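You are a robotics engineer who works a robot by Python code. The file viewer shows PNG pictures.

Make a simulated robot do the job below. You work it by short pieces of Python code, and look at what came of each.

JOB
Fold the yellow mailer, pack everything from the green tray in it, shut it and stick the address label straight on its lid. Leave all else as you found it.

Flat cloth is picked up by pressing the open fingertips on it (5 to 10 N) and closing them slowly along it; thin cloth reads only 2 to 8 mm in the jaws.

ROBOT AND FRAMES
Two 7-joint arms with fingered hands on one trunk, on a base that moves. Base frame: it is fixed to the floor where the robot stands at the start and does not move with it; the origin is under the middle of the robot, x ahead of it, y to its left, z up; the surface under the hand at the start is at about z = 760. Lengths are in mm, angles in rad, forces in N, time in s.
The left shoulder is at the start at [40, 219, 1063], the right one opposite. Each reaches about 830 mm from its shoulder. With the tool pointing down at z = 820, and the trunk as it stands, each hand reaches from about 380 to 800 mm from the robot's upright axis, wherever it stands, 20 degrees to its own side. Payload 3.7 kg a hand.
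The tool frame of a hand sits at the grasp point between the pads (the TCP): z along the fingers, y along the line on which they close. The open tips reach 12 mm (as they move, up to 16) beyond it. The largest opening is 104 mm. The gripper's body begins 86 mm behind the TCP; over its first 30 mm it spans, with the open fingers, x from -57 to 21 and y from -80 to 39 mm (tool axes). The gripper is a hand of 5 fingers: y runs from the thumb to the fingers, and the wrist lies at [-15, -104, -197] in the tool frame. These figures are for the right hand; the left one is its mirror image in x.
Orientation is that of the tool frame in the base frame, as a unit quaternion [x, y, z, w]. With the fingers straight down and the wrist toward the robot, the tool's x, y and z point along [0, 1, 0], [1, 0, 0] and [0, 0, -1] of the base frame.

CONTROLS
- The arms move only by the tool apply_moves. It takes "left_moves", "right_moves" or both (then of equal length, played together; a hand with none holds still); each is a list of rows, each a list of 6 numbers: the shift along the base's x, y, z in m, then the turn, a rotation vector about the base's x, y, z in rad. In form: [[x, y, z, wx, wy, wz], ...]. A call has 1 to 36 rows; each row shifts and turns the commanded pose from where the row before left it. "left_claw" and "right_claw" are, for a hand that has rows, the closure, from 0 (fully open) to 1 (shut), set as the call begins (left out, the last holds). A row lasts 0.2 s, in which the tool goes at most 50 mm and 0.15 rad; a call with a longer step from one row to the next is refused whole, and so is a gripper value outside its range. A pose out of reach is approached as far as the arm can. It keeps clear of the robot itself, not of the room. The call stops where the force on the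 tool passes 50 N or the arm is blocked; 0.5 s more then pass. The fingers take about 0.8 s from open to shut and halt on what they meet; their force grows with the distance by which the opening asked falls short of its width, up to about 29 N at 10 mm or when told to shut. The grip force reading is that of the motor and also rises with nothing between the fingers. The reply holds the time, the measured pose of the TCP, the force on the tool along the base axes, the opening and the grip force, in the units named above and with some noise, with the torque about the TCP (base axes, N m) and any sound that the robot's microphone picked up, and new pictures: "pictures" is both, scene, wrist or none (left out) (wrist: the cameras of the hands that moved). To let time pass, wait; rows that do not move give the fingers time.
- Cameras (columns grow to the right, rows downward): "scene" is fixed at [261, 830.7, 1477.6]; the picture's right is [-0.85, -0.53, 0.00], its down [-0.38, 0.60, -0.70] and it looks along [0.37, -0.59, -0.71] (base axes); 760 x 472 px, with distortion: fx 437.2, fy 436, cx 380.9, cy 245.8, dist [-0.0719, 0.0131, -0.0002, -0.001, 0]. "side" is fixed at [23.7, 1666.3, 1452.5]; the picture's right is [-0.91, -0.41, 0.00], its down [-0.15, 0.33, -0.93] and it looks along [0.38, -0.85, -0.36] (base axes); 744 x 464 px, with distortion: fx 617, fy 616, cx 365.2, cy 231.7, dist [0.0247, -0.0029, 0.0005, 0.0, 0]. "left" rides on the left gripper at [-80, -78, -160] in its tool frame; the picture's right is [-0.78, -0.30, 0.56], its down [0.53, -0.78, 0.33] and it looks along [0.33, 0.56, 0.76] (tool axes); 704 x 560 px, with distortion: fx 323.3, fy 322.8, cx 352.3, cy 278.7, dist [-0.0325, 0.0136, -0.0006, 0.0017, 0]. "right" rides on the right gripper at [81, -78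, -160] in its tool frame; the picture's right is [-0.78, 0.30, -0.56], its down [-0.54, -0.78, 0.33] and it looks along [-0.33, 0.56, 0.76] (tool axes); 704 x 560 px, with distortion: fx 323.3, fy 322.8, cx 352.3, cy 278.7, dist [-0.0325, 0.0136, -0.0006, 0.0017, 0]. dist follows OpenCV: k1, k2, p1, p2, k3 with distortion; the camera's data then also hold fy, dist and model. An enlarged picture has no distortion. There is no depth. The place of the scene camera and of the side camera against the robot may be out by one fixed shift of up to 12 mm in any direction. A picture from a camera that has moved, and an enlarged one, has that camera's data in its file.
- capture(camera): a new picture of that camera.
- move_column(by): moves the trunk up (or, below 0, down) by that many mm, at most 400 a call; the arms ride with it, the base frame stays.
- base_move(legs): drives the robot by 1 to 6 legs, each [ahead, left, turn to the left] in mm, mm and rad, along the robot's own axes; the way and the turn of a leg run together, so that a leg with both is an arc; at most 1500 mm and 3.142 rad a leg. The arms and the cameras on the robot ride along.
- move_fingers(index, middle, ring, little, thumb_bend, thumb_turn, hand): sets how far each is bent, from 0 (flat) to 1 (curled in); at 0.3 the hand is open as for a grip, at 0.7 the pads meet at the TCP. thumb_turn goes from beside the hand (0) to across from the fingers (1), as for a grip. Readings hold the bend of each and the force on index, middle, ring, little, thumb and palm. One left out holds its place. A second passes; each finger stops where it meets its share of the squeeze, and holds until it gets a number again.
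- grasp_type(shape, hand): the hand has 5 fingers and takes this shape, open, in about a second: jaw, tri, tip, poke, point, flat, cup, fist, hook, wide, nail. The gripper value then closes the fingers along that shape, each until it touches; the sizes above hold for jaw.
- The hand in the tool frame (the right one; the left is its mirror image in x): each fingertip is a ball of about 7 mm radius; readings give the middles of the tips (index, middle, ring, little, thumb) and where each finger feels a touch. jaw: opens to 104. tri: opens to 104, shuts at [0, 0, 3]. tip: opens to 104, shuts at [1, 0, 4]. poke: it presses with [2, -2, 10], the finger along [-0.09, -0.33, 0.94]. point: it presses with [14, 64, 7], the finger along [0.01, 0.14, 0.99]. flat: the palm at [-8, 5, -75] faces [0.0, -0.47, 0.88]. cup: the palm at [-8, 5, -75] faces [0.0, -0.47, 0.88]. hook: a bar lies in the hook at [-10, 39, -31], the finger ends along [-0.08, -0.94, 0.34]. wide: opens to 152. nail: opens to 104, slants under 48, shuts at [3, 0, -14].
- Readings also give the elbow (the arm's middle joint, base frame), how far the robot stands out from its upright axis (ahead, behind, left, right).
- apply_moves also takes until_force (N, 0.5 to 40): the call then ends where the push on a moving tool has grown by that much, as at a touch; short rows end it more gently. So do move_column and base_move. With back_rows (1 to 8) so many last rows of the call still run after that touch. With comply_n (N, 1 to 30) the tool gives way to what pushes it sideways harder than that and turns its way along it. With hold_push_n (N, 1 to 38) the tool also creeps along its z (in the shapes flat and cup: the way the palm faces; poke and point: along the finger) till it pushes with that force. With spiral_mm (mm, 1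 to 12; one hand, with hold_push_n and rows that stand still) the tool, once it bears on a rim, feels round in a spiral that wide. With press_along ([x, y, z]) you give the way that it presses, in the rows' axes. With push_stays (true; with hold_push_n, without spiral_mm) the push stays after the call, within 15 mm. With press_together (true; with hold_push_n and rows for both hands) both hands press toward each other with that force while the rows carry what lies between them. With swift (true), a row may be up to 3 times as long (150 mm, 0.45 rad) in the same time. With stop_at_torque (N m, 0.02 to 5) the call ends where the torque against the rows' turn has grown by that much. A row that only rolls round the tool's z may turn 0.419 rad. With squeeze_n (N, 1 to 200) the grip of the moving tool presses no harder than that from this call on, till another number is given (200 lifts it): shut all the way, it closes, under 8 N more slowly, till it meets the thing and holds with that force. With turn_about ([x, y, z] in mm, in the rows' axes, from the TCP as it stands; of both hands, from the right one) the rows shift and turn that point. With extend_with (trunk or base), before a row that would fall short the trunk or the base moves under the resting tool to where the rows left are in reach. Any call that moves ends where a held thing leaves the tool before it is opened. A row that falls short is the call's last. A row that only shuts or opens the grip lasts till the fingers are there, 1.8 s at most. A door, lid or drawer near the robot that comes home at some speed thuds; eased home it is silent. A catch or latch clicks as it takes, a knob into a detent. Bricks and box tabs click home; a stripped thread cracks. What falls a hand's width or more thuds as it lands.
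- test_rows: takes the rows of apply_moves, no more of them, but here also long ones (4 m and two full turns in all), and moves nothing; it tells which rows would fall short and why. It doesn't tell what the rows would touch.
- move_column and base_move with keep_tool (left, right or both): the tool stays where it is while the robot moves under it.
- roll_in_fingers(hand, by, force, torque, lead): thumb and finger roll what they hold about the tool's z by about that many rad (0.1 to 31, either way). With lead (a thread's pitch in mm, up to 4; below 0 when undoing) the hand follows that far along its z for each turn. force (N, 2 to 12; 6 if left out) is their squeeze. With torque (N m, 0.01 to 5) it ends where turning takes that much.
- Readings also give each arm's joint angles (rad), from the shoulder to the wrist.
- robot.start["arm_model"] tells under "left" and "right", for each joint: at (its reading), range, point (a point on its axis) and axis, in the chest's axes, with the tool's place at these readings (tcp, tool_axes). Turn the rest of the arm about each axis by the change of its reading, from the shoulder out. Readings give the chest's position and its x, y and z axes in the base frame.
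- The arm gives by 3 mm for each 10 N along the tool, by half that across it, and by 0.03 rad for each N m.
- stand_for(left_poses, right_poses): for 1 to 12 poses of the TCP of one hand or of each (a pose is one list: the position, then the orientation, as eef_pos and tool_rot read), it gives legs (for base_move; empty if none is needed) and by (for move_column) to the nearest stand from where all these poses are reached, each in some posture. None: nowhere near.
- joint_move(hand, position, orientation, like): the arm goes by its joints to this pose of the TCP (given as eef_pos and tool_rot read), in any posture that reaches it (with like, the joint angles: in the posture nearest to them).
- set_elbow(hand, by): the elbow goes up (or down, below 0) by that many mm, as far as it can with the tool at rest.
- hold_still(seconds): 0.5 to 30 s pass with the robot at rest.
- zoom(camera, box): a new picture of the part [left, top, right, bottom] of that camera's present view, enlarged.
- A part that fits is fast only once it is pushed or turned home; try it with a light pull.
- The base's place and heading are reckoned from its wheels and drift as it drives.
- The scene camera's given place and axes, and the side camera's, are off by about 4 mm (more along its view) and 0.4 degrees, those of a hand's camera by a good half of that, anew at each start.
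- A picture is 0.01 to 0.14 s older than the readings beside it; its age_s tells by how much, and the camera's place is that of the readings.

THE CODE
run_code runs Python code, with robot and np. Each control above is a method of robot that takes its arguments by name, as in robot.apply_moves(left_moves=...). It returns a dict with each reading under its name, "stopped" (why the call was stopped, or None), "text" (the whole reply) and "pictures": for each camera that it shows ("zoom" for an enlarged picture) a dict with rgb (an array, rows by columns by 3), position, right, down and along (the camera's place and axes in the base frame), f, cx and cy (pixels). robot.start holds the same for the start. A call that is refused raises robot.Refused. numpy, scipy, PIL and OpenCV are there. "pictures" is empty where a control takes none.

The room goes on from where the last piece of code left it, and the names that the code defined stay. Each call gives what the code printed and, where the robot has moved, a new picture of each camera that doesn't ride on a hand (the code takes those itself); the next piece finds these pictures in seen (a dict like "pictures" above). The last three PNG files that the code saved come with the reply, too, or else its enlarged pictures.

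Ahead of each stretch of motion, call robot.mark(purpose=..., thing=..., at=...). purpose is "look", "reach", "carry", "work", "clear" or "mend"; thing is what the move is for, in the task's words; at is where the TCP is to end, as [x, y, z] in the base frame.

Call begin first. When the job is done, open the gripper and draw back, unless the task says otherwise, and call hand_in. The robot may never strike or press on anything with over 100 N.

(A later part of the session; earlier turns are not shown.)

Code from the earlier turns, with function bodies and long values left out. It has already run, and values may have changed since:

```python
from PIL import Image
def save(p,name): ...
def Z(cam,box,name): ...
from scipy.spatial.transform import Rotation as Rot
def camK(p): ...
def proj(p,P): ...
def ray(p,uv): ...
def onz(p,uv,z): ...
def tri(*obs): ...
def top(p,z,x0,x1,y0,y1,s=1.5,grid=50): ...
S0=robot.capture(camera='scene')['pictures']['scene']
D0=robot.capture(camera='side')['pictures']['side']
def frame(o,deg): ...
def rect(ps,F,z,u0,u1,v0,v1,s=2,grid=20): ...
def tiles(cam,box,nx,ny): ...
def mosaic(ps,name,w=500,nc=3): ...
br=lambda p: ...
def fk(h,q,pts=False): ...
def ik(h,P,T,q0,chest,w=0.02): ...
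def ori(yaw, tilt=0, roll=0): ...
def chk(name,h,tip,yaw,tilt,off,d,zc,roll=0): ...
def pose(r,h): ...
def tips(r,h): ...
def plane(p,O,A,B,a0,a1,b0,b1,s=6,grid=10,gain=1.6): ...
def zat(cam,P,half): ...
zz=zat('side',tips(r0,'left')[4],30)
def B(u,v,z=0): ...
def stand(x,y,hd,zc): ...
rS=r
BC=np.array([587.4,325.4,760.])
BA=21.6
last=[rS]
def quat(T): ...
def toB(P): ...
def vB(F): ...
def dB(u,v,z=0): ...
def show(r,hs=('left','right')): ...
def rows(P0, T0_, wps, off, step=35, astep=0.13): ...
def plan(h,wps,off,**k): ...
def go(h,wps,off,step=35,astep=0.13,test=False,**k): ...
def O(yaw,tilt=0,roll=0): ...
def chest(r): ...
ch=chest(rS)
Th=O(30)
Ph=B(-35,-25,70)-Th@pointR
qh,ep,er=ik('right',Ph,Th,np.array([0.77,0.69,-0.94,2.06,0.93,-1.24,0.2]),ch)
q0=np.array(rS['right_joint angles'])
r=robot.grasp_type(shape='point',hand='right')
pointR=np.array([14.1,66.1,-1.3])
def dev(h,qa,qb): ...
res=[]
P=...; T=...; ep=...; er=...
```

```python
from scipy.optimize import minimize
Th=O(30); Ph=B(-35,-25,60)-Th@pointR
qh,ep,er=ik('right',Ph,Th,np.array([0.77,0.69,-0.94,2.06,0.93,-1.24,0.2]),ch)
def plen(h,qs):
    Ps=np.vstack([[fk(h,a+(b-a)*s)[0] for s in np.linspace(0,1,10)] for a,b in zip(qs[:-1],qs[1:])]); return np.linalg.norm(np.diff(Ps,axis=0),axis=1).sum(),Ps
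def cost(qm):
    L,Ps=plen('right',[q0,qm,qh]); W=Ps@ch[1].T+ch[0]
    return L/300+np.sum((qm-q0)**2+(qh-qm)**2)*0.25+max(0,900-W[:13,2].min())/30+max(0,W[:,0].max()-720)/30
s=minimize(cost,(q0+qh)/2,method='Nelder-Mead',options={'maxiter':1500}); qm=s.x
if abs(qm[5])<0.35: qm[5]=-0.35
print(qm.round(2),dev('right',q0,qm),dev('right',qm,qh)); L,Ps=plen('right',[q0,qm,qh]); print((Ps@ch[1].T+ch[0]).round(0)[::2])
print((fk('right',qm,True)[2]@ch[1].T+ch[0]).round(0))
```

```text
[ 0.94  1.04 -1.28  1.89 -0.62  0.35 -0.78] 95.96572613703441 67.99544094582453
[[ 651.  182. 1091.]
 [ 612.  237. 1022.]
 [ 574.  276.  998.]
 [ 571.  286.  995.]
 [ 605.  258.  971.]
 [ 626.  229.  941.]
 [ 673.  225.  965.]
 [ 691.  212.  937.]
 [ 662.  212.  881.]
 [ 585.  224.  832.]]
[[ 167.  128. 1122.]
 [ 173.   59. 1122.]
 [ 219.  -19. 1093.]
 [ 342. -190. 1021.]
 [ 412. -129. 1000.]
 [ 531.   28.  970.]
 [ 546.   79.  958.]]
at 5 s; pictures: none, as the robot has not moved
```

```python
robot.mark(purpose='reach',thing='yellow mailer floor',at=Ph.round().tolist())
P,T=fk('right',qm); Pm=ch[1]@P+ch[0]; Tm=ch[1]@T
r=robot.joint_move(hand='right',position=Pm.tolist(),orientation=quat(Tm),like=qm.tolist()); print(r['right_joint angles'])
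r=robot.joint_move(hand='right',position=Ph.tolist(),orientation=quat(Th),like=qh.tolist())
robot.mark(purpose='reach',thing='lid wing of the mailer',at=B(190,260,60).round().tolist())
r=robot.grasp_type(shape='flat',hand='left'); print(r['left_fingertips'],r['left_bend'])
show(r)
R2=robot.capture(camera='right')['pictures']['right']; save(R2,'a.png')
P,T=pose(r,'left'); zz=zat('side',P+T@[0,20,-70],130); save(zz,'b.png')
L2=robot.capture(camera='left')['pictures']['left']; save(L2,'c.png')
```

```text
[0.909, 1.028, -1.244, 1.892, -0.661, 0.361, -0.749]
[[-11.7, 93.1, -21.8], [11.1, 100.7, -15.3], [32.0, 91.1, -17.0], [53.8, 74.4, -34.8], [-46.8, 52.3, -45.3]] [0.01, 0.04, 0.06, 0.01, 0.33, 0.08]
t 12.8 stopped: None
  left tcpB [  4.1 292.6 285.6] F(uvz) [-0.4  0.1 -0.2] ff [0.0, 0.0, 0.1, 0.0, 0.1, 0.0] q [ 0.96  1.08 -0.32  2.28  1.23 -1.9   0.81] elb [ 252.  786. 1052.]
     tipsB [[90.0, 254.8, 307.3], [103.8, 274.4, 300.7], [100.6, 297.2, 302.4], [90.9, 322.9, 320.2], [40.9, 232.8, 330.9]]
  right tcpB [-84.5 -69.2  57.9] F(uvz) [ 0.4 -0.5 -0.1] ff [0.0, 0.1, 0.0, 0.1, 0.0, 0.0] q [ 0.72  0.71 -0.94  2.12  0.84 -1.25  0.3 ] elb [ 360. -121.  939.]
     tipsB [[-36.8, -26.4, 57.9], [-84.8, -80.6, 115.0], [-80.3, -95.4, 120.0], [-75.1, -106.7, 124.3], [-67.3, -37.9, 84.8]]
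at 13 s; pictures: scene, side, a.png, b.png, c.png
```

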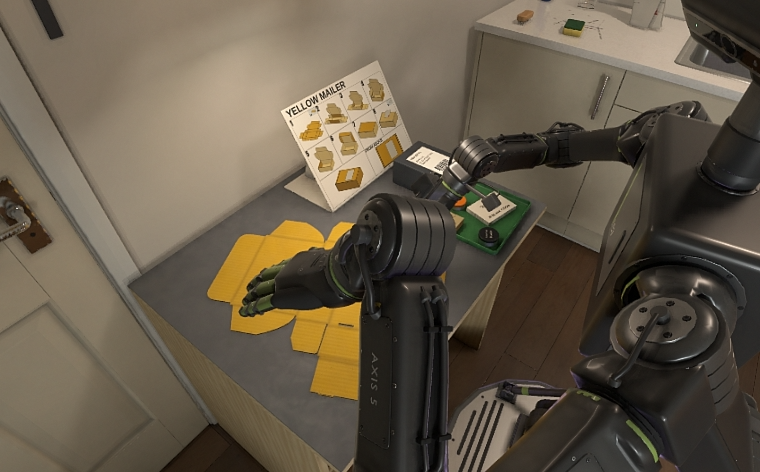

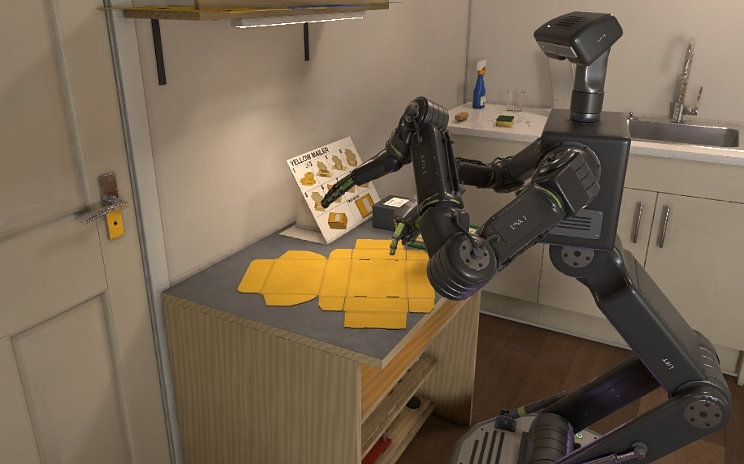

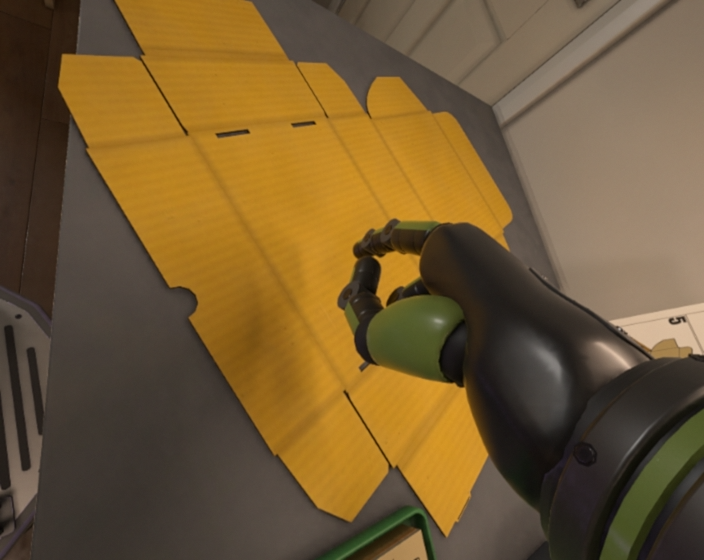

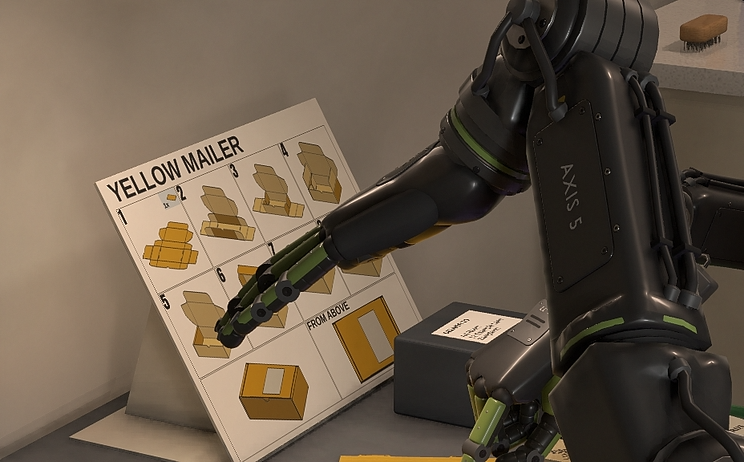

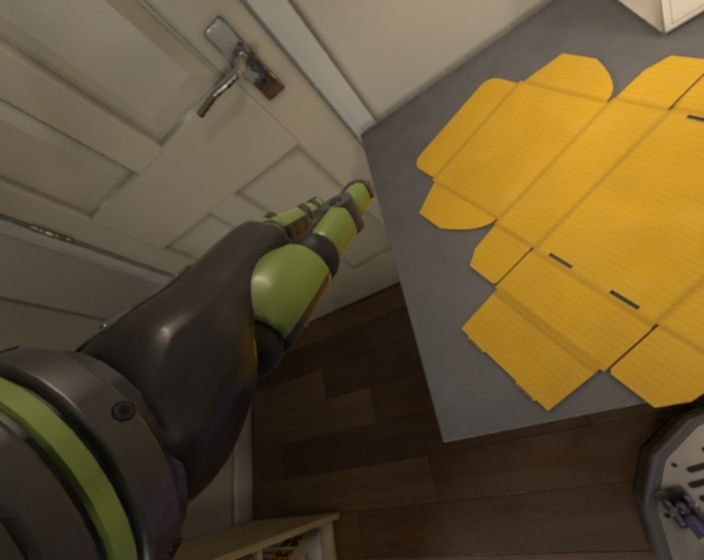

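```python
robot.mark(purpose='work',thing='hold the mailer floor down',at=(B(-35,-25,5)-Th@pointR).round().tolist())
r=go('right',[(B(-35,-25,22),Th)],pointR)
r=go('right',[(B(-35,-25,-10),Th,8)],pointR,until_force=3)
zt=tips(r,'right')[0]
r=robot.apply_moves(right_moves=[[0]*6]*4,hold_push_n=12,push_stays=True); show(r,('right',))
```

```text
t 13.7 stopped: None
  right tcpB [-85.4 -71.4  20.7] F(uvz) [ 0.1 -0.1  0.2] ff [0.0, 0.1, 0.1, 0.0, 0.0, 0.0] q [ 0.65  0.71 -0.96  2.06  0.78 -1.16  0.27] elb [ 349. -122.  929.]
     tipsB [[-37.8, -28.5, 20.7], [-85.6, -82.8, 77.8], [-81.0, -97.6, 82.8], [-75.8, -108.9, 87.1], [-68.2, -40.0, 47.6]]
  # right joints allow a turn about the tool's z of: [1.571, -3.491]
t 15.3 stopped: stopped in row 5 (right hand): the force on the tool changed by as much as was asked; the commanded pose now lies on the row's line, as far along as the tool got
  right tcpB [-84.6 -71.4   9.2] F(uvz) [ 0.2 -0.2  1.4] ff [2.0, 0.0, 0.1, 0.0, 0.1, 0.0] q [ 0.62  0.71 -0.98  2.04  0.76 -1.12  0.26] elb [ 346. -122.  928.]
     tipsB [[-36.9, -28.5, 9.6], [-85.2, -82.9, 66.3], [-80.8, -97.7, 71.3], [-75.6, -109.0, 75.6], [-67.5, -40.1, 36.3]]
  # right joints allow a turn about the tool's z of: [1.396, -3.491]
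  # stopped in row 5 (right hand): the force on the tool changed by as much as was asked; the commanded pose now lies on the row's line, as far along as the tool got
t 16.4 stopped: None
  right tcpB [-83.3 -70.6   7.2] F(uvz) [-2.7 -2.5 10.1] ff [10.3, 0.1, 0.0, 0.0, 0.0, 0.0] q [ 0.61  0.71 -0.97  2.04  0.75 -1.09  0.26] elb [ 342. -122.  923.]
     tipsB [[-35.5, -28.4, 7.9], [-84.8, -82.7, 64.1], [-80.3, -97.6, 69.0], [-75.2, -108.9, 73.3], [-66.7, -39.6, 34.9]]
  # right joints allow a turn about the tool's z of: [1.396, -3.491]
at 16 s; pictures: scene, side
```

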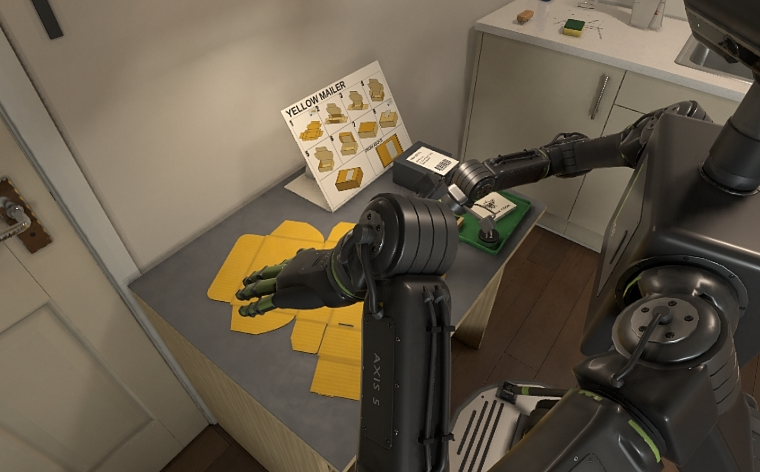

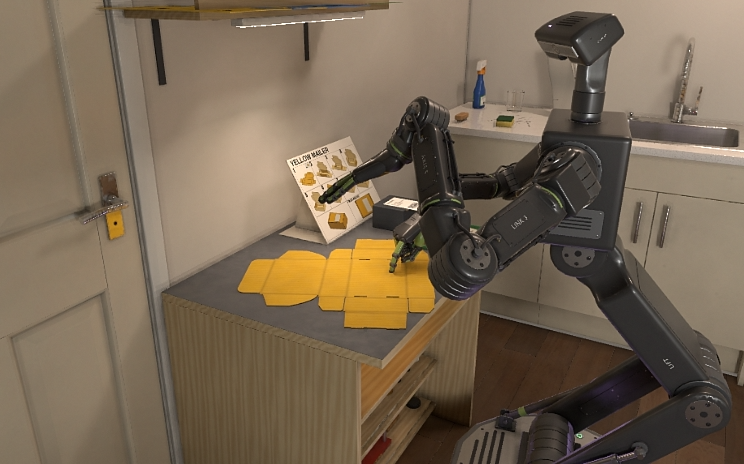

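```python
midL=np.array([11.1,100.7,-15.3])
Tw=O(-80,-11)
go('left',[(B(225,180,22),Tw)],midL,test=True)
robot.mark(purpose='reach',thing='lid wing of the mailer',at=(B(225,180,8)-Tw@midL).round().tolist())
r=go('left',[(B(225,180,22),Tw)],midL,step=40)
L3=robot.capture(camera='left')['pictures']['left']; save(L3,'a.png')
save(zat('scene',B(200,160,10),110),'b.png')
```

```text
10 every row is in reach
left fingertips at the last pose, as now bent (base frame): [[707.0, 568.0, 790.0], [732.0, 570.0, 786.0], [748.0, 588.0, 792.0], [754.0, 618.0, 805.0], [666.0, 581.0, 822.0]]
t 18.7 stopped: None
  left tcpB [195.6 276.9  24.3] F(uvz) [ 0.7 -0.3  0.4] ff [0.0, 0.1, 0.0, 0.0, 0.1, 0.1] q [ 1.01  0.6  -0.67  0.85  1.28 -1.43 -1.11] elb [353. 683. 992.]
     tipsB [[200.6, 180.0, 26.4], [223.9, 172.6, 24.3], [246.0, 183.9, 29.2], [262.2, 209.4, 42.5], [167.8, 207.1, 59.9]]
  # left joints allow a turn about the tool's z of: [0.349, -2.967]
at 19 s; pictures: scene, side, a.png, b.png
```

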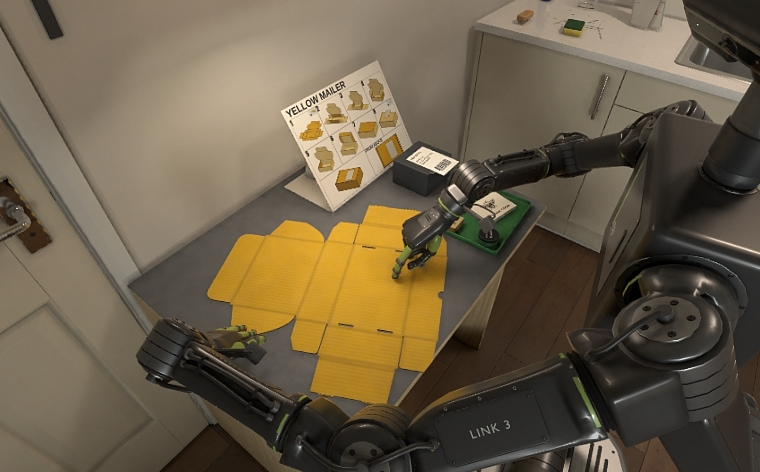

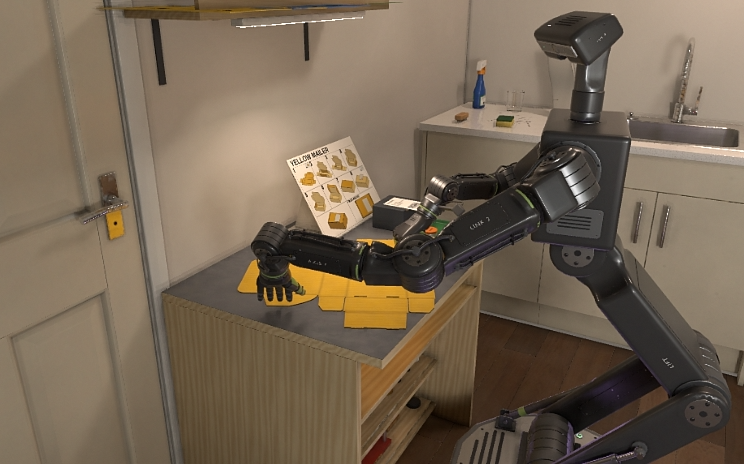

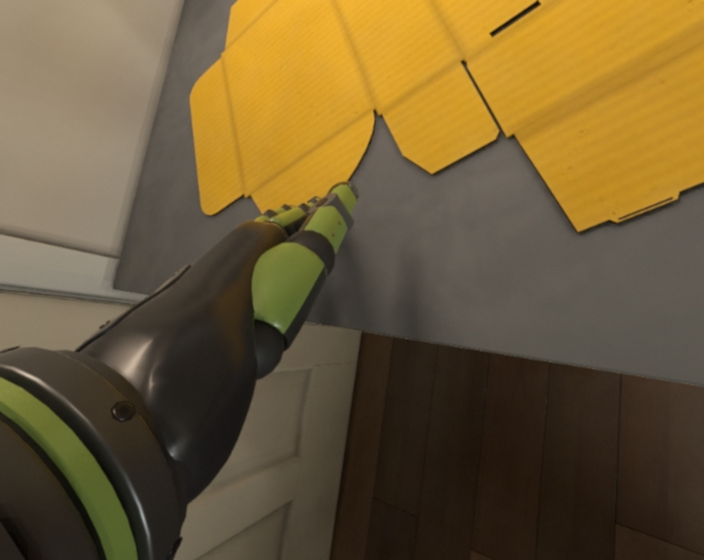

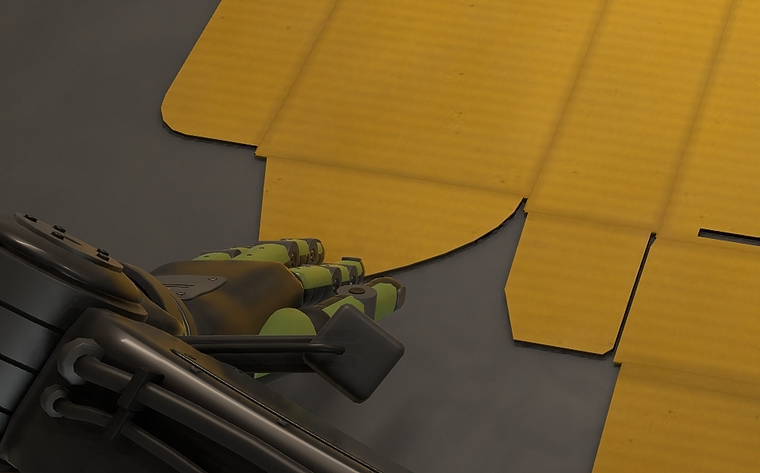

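```python
print(r['left_fingertips'],r['left_bend'],r['right_ft_force'])
print(Rot.from_matrix(pose(r,'left')[1]@Tw.T).as_rotvec())
Image.fromarray(rect([L3],frame(BC,BA),763,-40,360,40,280,2.5,20)).save('a.png')
```

```text
[[-11.9, 94.2, -20.3], [9.7, 105.7, -20.4], [33.4, 97.6, -24.0], [53.8, 73.2, -32.9], [-39.7, 56.1, -46.9]] [0.01, 0.0, 0.0, 0.02, 0.7, 0.0] [-1.9, -4.7, 10.4]
[-0.00341723  0.00297525  0.00024887]
at 19 s; pictures: a.png
```

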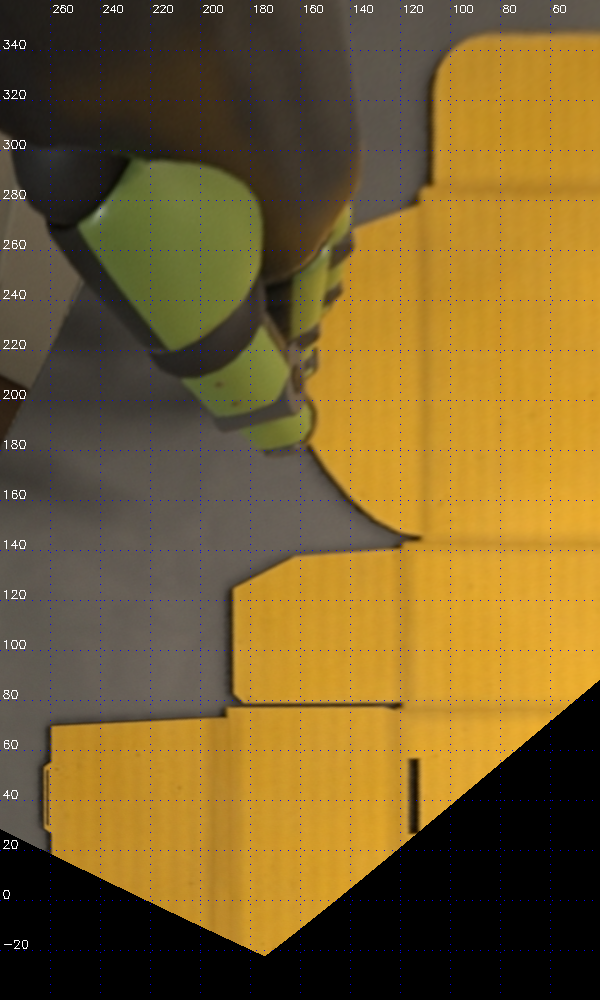

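```python
def tipoff(h,i): return np.array(last[0][h+'_fingertips'][i],float)
midL=tipoff('left',1)
r=go('left',[(B(225,183,14),Tw)],midL)
r=go('left',[(B(225,183,0),Tw,7)],midL,until_force=1.5)
t=toB(tips(r,'left')[1])
robot.mark(purpose='work',thing='lift the lid and back wall by the wing',at=(B(225,172,8)-Tw@midL).round().tolist())
r=robot.apply_moves(left_moves=[list(dB(0,-2,0)/1000)+[0,0,0]]*11,until_force=4); show(r)
save(zat('scene',B(200,160,10),110),'b.png'); save(zat('side',B(225,165,10),50),'a.png')
```

```text
t 20.2 stopped: None
  left tcpB [197.3 288.8  16.2] F(uvz) [ 0.3 -0.   0.1] ff [0.0, 0.0, 0.1, 0.0, 0.1, 0.1] q [ 0.99  0.61 -0.66  0.84  1.28 -1.41 -1.13] elb [352. 685. 991.]
     tipsB [[202.6, 191.8, 18.4], [225.9, 184.5, 16.5], [247.9, 195.9, 21.6], [264.0, 221.5, 35.0], [169.4, 218.8, 51.6]]
  # left joints allow a turn about the tool's z of: [0.349, -2.967]
t 22.0 stopped: stopped in row 6 (left hand): the force on the tool changed by as much as was asked; the commanded pose now lies on the row's line, as far along as the tool got
  left tcpB [196.6 288.8   7.5] F(uvz) [0.6 1.4 0.7] ff [0.0, 1.2, 0.1, 0.0, 0.1, 0.0] q [ 0.98  0.6  -0.66  0.82  1.28 -1.4  -1.15] elb [352. 684. 987.]
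     tipsB [[201.6, 191.9, 9.6], [226.3, 183.0, 7.2], [246.9, 195.7, 12.7], [263.1, 221.2, 26.2], [168.5, 218.9, 42.8]]
  # left joints allow a turn about the tool's z of: [0.175, -2.967]
  # stopped in row 6 (left hand): the force on the tool changed by as much as was asked; the commanded pose now lies on the row's line, as far along as the tool got
t 24.6 stopped: None
  left tcpB [197.5 265.4   7.6] F(uvz) [-0.3  2.   4.1] ff [0.0, 3.2, 0.1, 0.0, 0.1, 0.0] q [ 0.98  0.57 -0.67  0.83  1.26 -1.39 -1.12] elb [360. 675. 985.]
     tipsB [[202.4, 168.5, 10.3], [226.2, 160.2, 9.2], [247.7, 172.4, 13.6], [264.0, 196.5, 26.5], [169.2, 195.8, 43.2]]
  right tcpB [-81.9 -69.4   5.1] F(uvz) [-1.9 -1.7 12.1] ff [11.5, 0.0, 0.0, 0.1, 0.0, 0.0] q [ 0.61  0.71 -0.97  2.03  0.74 -1.08  0.26] elb [ 341. -124.  924.]
     tipsB [[-34.4, -25.6, 6.8], [-83.7, -81.8, 62.0], [-79.3, -96.7, 66.8], [-74.2, -108.1, 71.1], [-65.5, -38.6, 33.1]]
  # left joints allow a turn about the tool's z of: [0.349, -2.967]
at 25 s; pictures: scene, side, b.png, a.png
```

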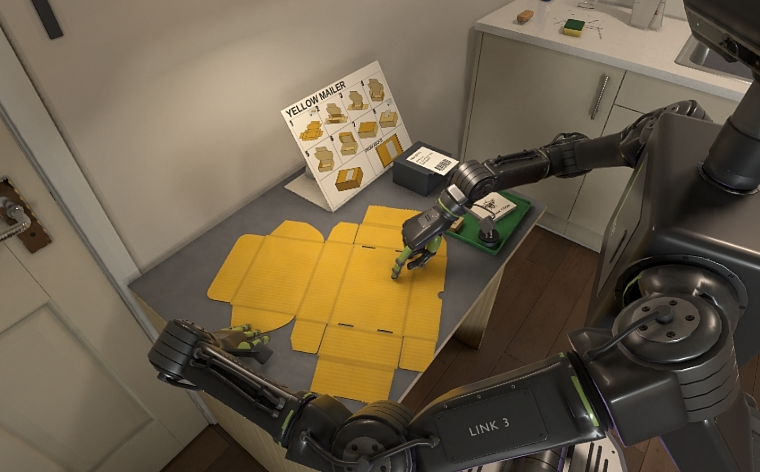

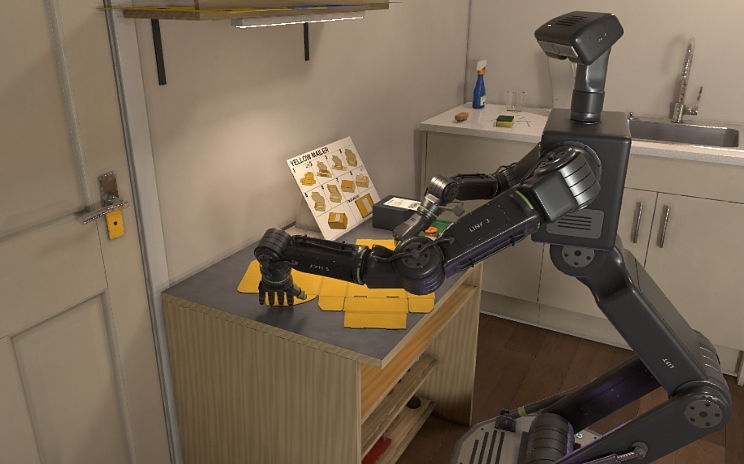

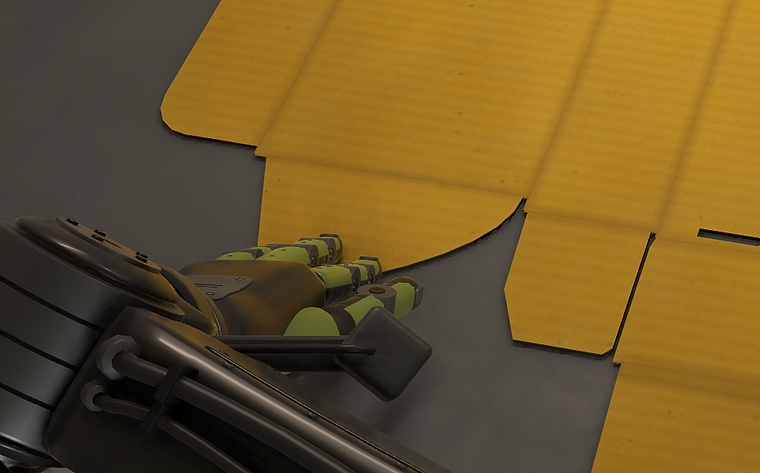

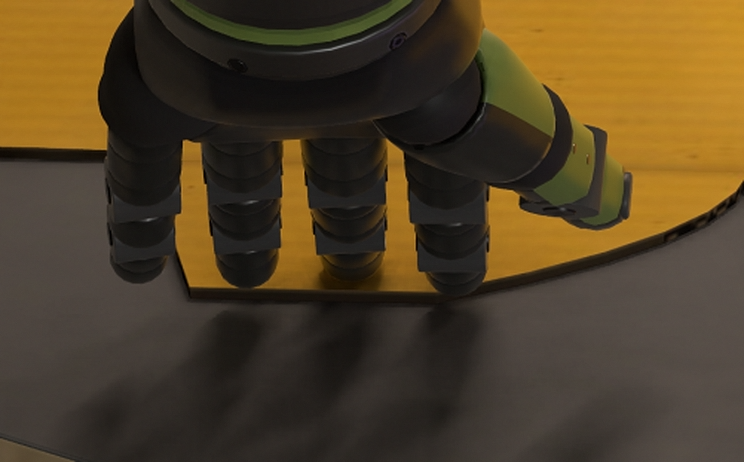

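```python
Tn=O(-75,10); ZERO=np.zeros(3)
robot.mark(purpose='mend',thing='lid wing of the mailer',at=B(228,160,45).round().tolist())
P,T=pose(last[0],'left')
r=go('left',[(P+[0,0,25],T),(B(228,160,45),Tn)],ZERO)
r=robot.grasp_type(shape='nail',hand='left'); print(r['left_fingertips'],r['left_bend'])
r=robot.apply_moves(left_moves=[[0]*6],left_claw=0.65); show(r,('left',)); print(r['left_fingertips'],r['left_bend'],r['left_grip_width'])
P,T=pose(r,'left')
L4=zat('left',P,60); save(L4,'a.png'); save(zat('scene',P,70),'b.png'); save(zat('side',P,60),'c.png')
```

```text
t 26.1 stopped: None
  left tcpB [226.9 162.   43.5] F(uvz) [ 0.2 -1.1  0.4] ff [0.0, 0.1, 0.1, 0.0, 0.0, 0.0] q [ 1.    0.43 -0.52  0.74  1.37 -1.23 -1.12] elb [380. 639. 981.]
     tipsB [[239.0, 72.3, 78.6], [263.8, 66.8, 79.6], [283.5, 81.4, 82.4], [296.7, 111.4, 88.0], [201.5, 105.5, 99.1]]
  # left joints allow a turn about the tool's z of: [0.175, -2.793]
[[0.2, 56.3, 3.3], [8.9, -3.1, -45.2], [25.0, -7.0, -51.3], [37.2, -9.3, -57.3], [-7.1, -52.7, 4.3]] [0.32, 0.92, 0.92, 0.93, 0.32, 0.92]
t 28.9 stopped: None
  left tcpB [227.  162.1  43.5] F(uvz) [-1.  -0.7  0. ] ff [0.0, 0.1, 0.0, 0.1, 0.0, 0.1] q [ 1.    0.43 -0.52  0.74  1.37 -1.23 -1.12] elb [382. 637. 982.]
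     tipsB [[231.0, 139.9, 61.4], [232.9, 175.4, 89.4], [248.7, 183.9, 96.5], [257.7, 188.8, 103.4], [217.4, 189.1, 53.6]]
  # left joints allow a turn about the tool's z of: [0.175, -2.793]
[[-2.0, 25.1, -14.0], [8.8, -3.7, -47.2], [26.2, -6.6, -55.0], [36.1, -7.9, -62.3], [-2.4, -26.6, -14.6]] [0.68, 0.93, 0.95, 0.96, 0.47, 1.0] 35.7
at 29 s; pictures: scene, side, a.png, b.png, c.png
```

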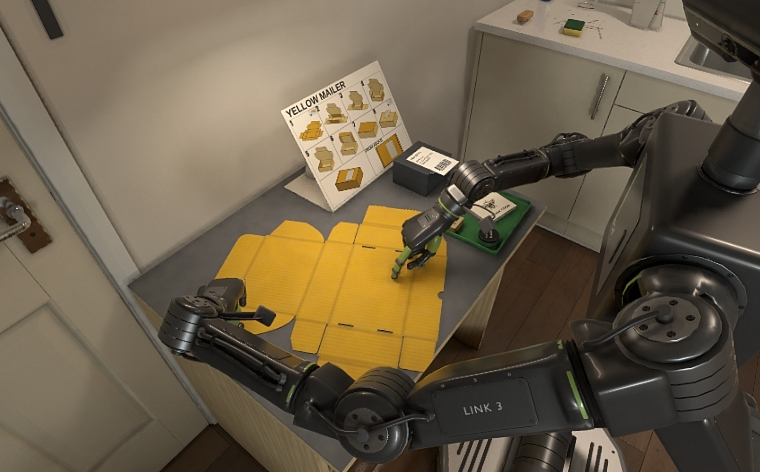

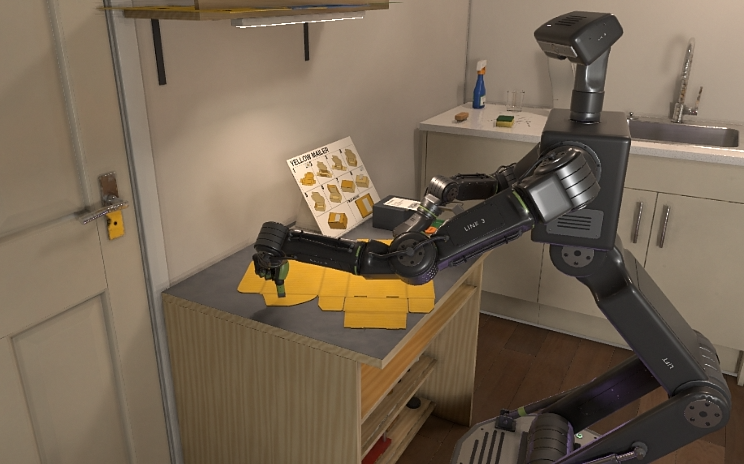

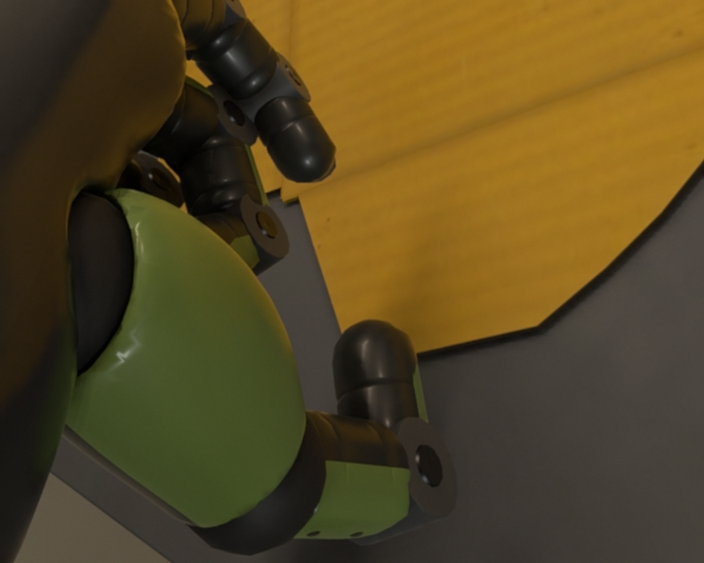

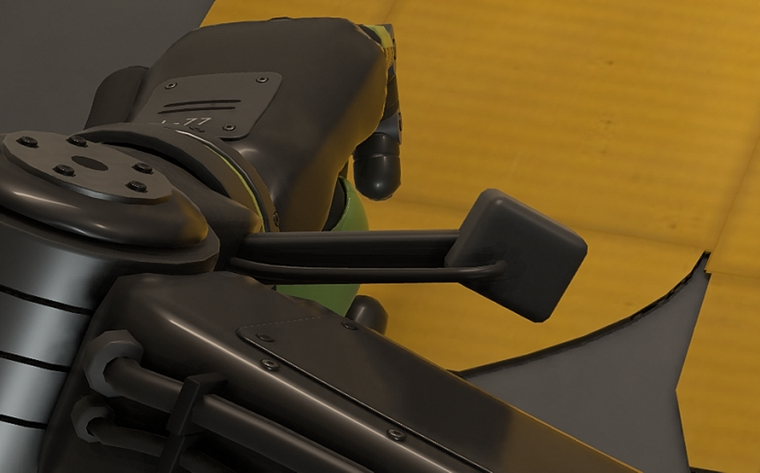

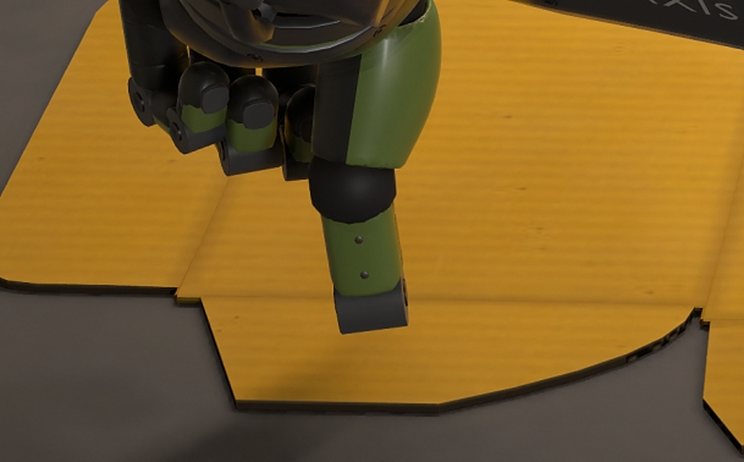

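```python
def onplane(p,uv,O_,n):
    o,v=ray(p,uv); return o+v*((O_-o)@n)/(v@n)
P,T=pose(r,'left')
print('proj tips',proj(L4,tips(r,'left')).round(0))
for name,uv,x in (('thumb ball',(373,360),-2.4),('IP',(428,465),-11),('IP',(428,465),-13),('idx ball',(303,152),-2),('DIP',(293,78),-10)):
    print(name,(T.T@(onplane(L4,uv,P+T[:,0]*x,T[:,0])-P)).round(1))
Image.fromarray(plane(L4,P+T[:,0]*-2.4,T[:,1],T[:,2],-80,60,-70,25,7,10)).save('a.png')
Rr=zat('right',P,60); save(Rr,'b.png')
```

```text
proj tips [[289. 161.]
 [173. 274.]
 [ 74. 327.]
 [  3. 354.]
 [363. 386.]]
thumb ball [ -2.4 -20.6  -7.3]
IP [-11.  -44.5 -17. ]
IP [-13.  -45.4 -21. ]
idx ball [-2.  30.3 -6.5]
DIP [-10.   43.  -14.8]
at 29 s; pictures: a.png, b.png
```

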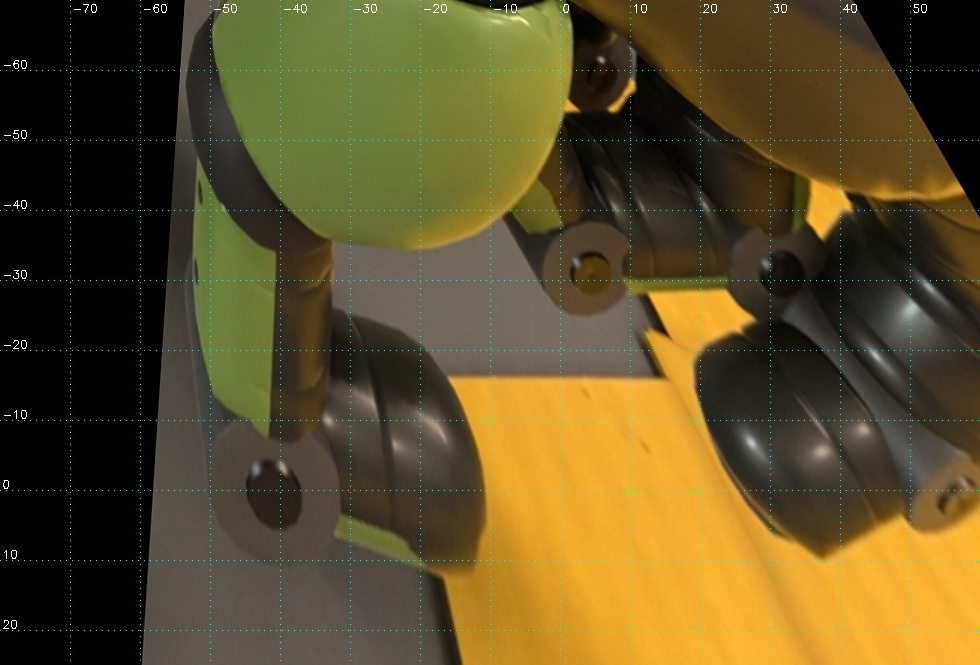

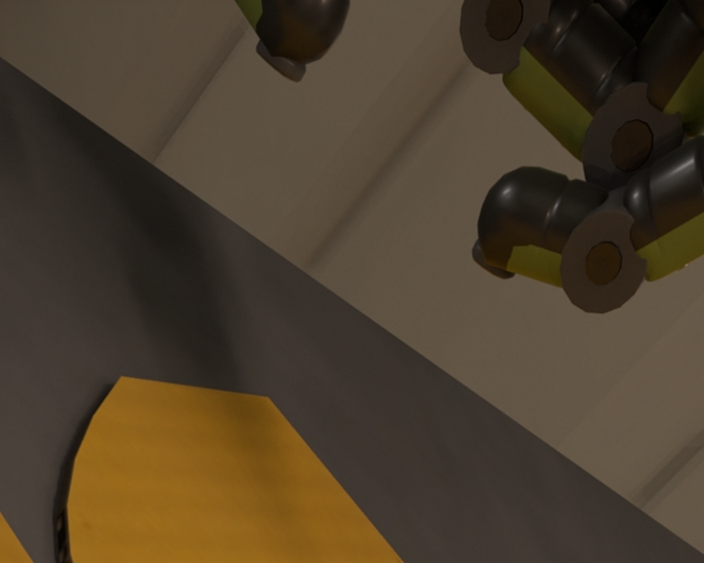

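```python
R3=robot.capture(camera='right')['pictures']['right']; save(R3,'b.png')
print(proj(R3,tips(r,'left')).round(0))
Rr=zat('right',P+T@[0,-5,-25],75)
Image.fromarray(plane(Rr,P+T[:,0]*-2.4,T[:,1],T[:,2],-80,70,-70,25,7,10,2.5)).save('a.png')
```

```text
[[455.  27.]
 [459. -25.]
 [466. -35.]
 [472. -43.]
 [421.  -5.]]
at 29 s; pictures: b.png, a.png
```

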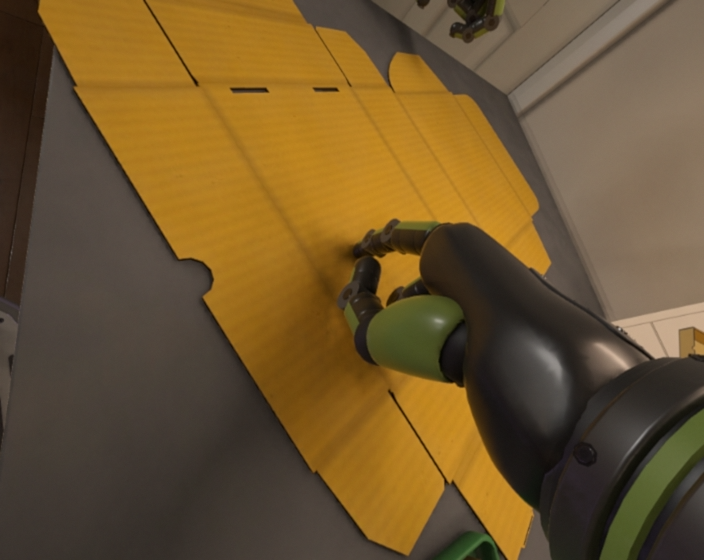

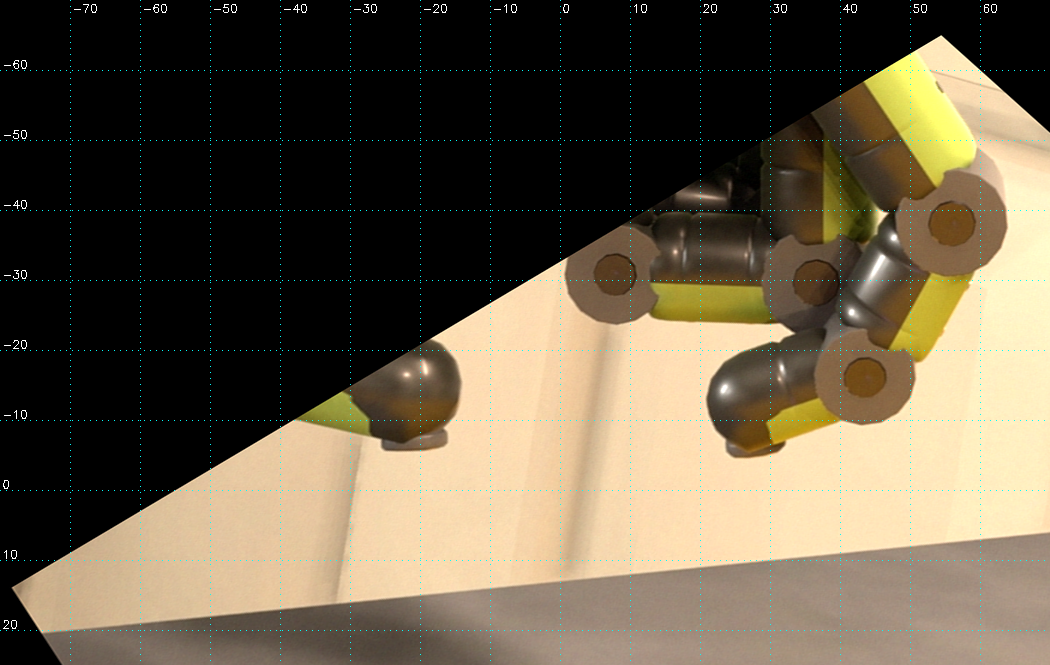

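```python
print(toB(onz(L4,(540,326),763)).round(1),toB(onz(L4,(420,352),763)).round(1))
Tn=O(-80,1); thL=np.array([-2.4,-31.5,-14.6])
robot.mark(purpose='reach',thing='lid wing of the mailer',at=(B(217,181,9)-Tn@thL).round().tolist())
r=go('left',[(B(217,182,22),Tn,3)],thL,left_claw=0.56); print(r['left_fingertips'],r['left_grip_width'])
thL=tipoff('left',4)
r=robot.apply_moves(left_moves=[[0,0,-0.002,0,0,0]]*10,until_force=5); show(r,('left',)); print(r['left_fingertips'])
P,T=pose(r,'left')
Rr=zat('right',P+T@[0,-5,-15],70)
Image.fromarray(plane(Rr,P+T[:,0]*-2.4,T[:,1],T[:,2],-80,70,-50,25,7,10,2.0)).save('a.png')
save(zat('left',tips(r,'left')[4],40),'b.png')
```

```text
[202.7 165.8   3. ] [235.2 165.7   3. ]
t 29.9 stopped: None
  left tcpB [224.3 146.8   8.2] F(uvz) [-1.  -0.6 -0.4] ff [0.0, 0.0, 0.0, 0.1, 0.0, 0.0] q [ 1.11  0.3  -0.6   0.47  1.29 -1.24 -1.26] elb [ 408.  606. 1000.]
     tipsB [[228.4, 117.4, 22.2], [232.1, 152.8, 55.3], [248.8, 158.7, 63.1], [258.2, 161.8, 70.4], [218.6, 177.9, 23.3]]
  # left joints allow a turn about the tool's z of: [0.0, -2.443]
[[-1.0, 29.9, -13.5], [8.8, -3.7, -47.2], [26.2, -6.6, -55.0], [36.1, -7.9, -62.3], [-0.3, -31.3, -15.6]] 45.1
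t 32.3 stopped: stopped in row 10 (left hand): the force on the tool changed by as much as was asked; the commanded pose now lies on the row's line, as far along as the tool got
  left tcpB [225.  147.5  -2.8] F(uvz) [-0.3  0.6  3.1] ff [3.1, 0.0, 0.1, 0.1, 0.0, 0.0] q [ 1.13  0.28 -0.59  0.38  1.3  -1.22 -1.32] elb [ 412.  594. 1006.]
     tipsB [[229.0, 118.1, 11.3], [232.9, 153.5, 44.3], [249.5, 159.5, 52.1], [259.0, 162.6, 59.4], [219.4, 178.6, 12.2]]
  # left joints allow a turn about the tool's z of: [0.0, -2.443]
  # stopped in row 10 (left hand): the force on the tool changed by as much as was asked; the commanded pose now lies on the row's line, as far along as the tool got
[[-1.0, 29.9, -13.5], [8.8, -3.7, -47.2], [26.2, -6.6, -55.0], [36.1, -7.9, -62.3], [-0.3, -31.3, -15.6]]
at 32 s; pictures: scene, side, a.png, b.png
```

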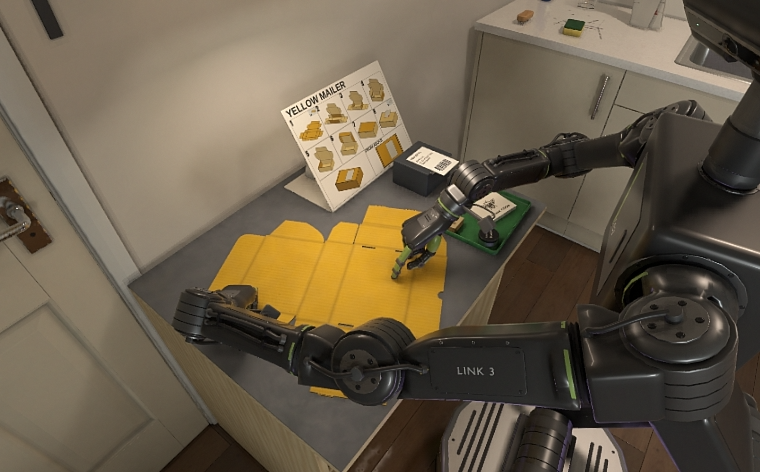

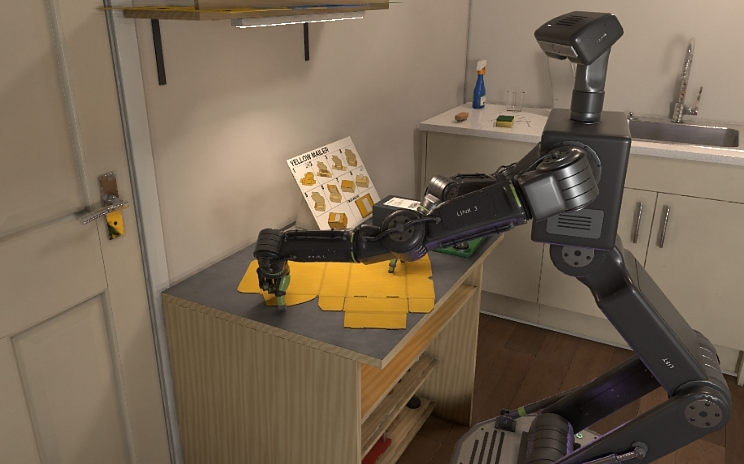

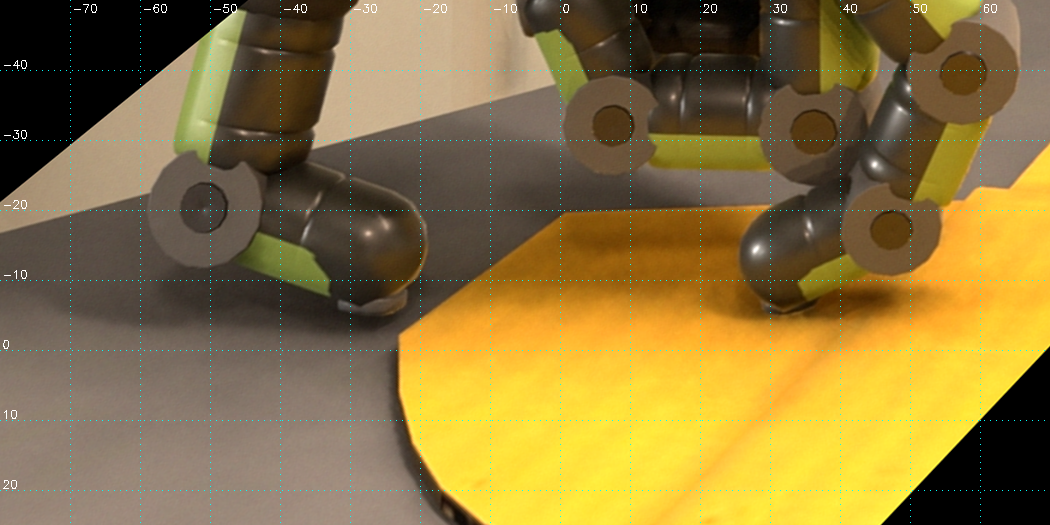

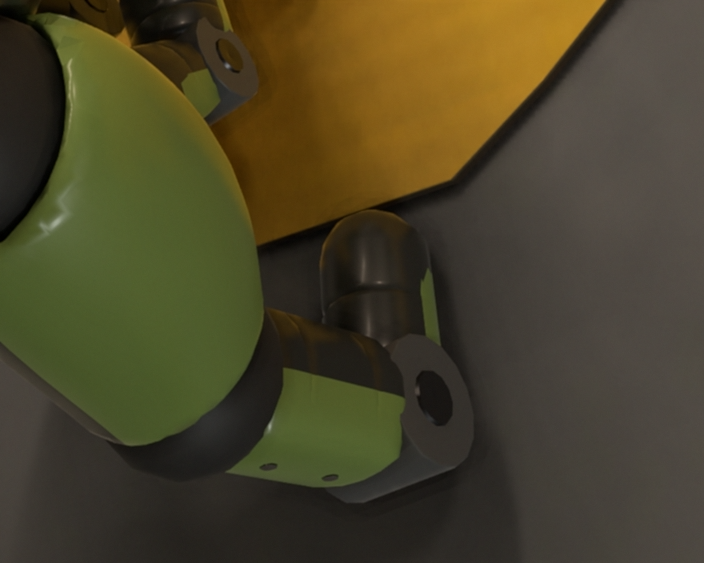

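```python
thL=tipoff('left',4); Tn=O(-79,6.5)
robot.mark(purpose='work',thing='nail under the lid wing',at=(B(217,170,9)-Tn@thL).round().tolist())
t=tips(last[0],'left')[4]
r=go('left',[(t+[0,0,0.5],Tn,2)],thL)
r=robot.apply_moves(left_moves=[[0,0,-0.0015,0,0,0]]*6,until_force=3); show(r,('left',))
r=robot.apply_moves(left_moves=[list(dB(0,-1.5,0)/1000)+[0,0,0]]*9,until_force=5); show(r,('left',))
def sideview(h='left',cam='right',name='a.png',c=(0,-5,-15),x=-2.4):
    P,T=pose(last[0],h); Rr=zat(cam,P+T@np.array(c),70)
    Image.fromarray(plane(Rr,P+T[:,0]*x,T[:,1],T[:,2],-80,70,-50,25,7,10,2.0)).save(name)
sideview(); save(zat('left',tips(r,'left')[4],40),'b.png')
```

```text
t 33.3 stopped: None
  left tcpB [224.9 147.6  -2.9] F(uvz) [ 0.1  0.3 -1.3] ff [0.0, 0.0, 0.0, 0.0, 0.0, 0.1] q [ 1.06  0.32 -0.53  0.48  1.35 -1.2  -1.31] elb [398. 610. 988.]
     tipsB [[229.1, 119.1, 14.0], [231.8, 157.9, 43.6], [248.1, 164.9, 51.1], [257.4, 168.9, 58.2], [218.2, 179.7, 9.2]]
  # left joints allow a turn about the tool's z of: [0.0, -2.618]
t 34.4 stopped: stopped in row 3 (left hand): the force on the tool changed by as much as was asked; the commanded pose now lies on the row's line, as far along as the tool got
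  left tcpB [225.4 148.6  -3.2] F(uvz) [-0.4  0.4  0.6] ff [0.0, 0.0, 0.0, 0.0, 0.4, 0.0] q [ 1.06  0.32 -0.53  0.48  1.35 -1.2  -1.32] elb [405. 608. 991.]
     tipsB [[229.9, 120.1, 13.9], [232.2, 158.8, 43.4], [248.5, 165.8, 50.9], [257.8, 169.8, 58.0], [218.7, 180.7, 9.0]]
  # left joints allow a turn about the tool's z of: [0.0, -2.618]
  # stopped in row 3 (left hand): the force on the tool changed by as much as was asked; the commanded pose now lies on the row's line, as far along as the tool got
t 36.6 stopped: None
  left tcpB [226.9 136.   -2.6] F(uvz) [1.  4.3 2.4] ff [0.0, 0.0, 0.0, 0.1, 5.7, 0.1] q [ 1.08  0.28 -0.54  0.44  1.34 -1.18 -1.32] elb [406. 598. 993.]
     tipsB [[231.4, 107.6, 14.4], [233.7, 146.2, 44.0], [250.0, 153.2, 51.5], [259.2, 157.1, 58.7], [220.5, 167.6, 8.1]]
  # left joints allow a turn about the tool's z of: [0.0, -2.443]
at 37 s; pictures: scene, side, a.png, b.png
```

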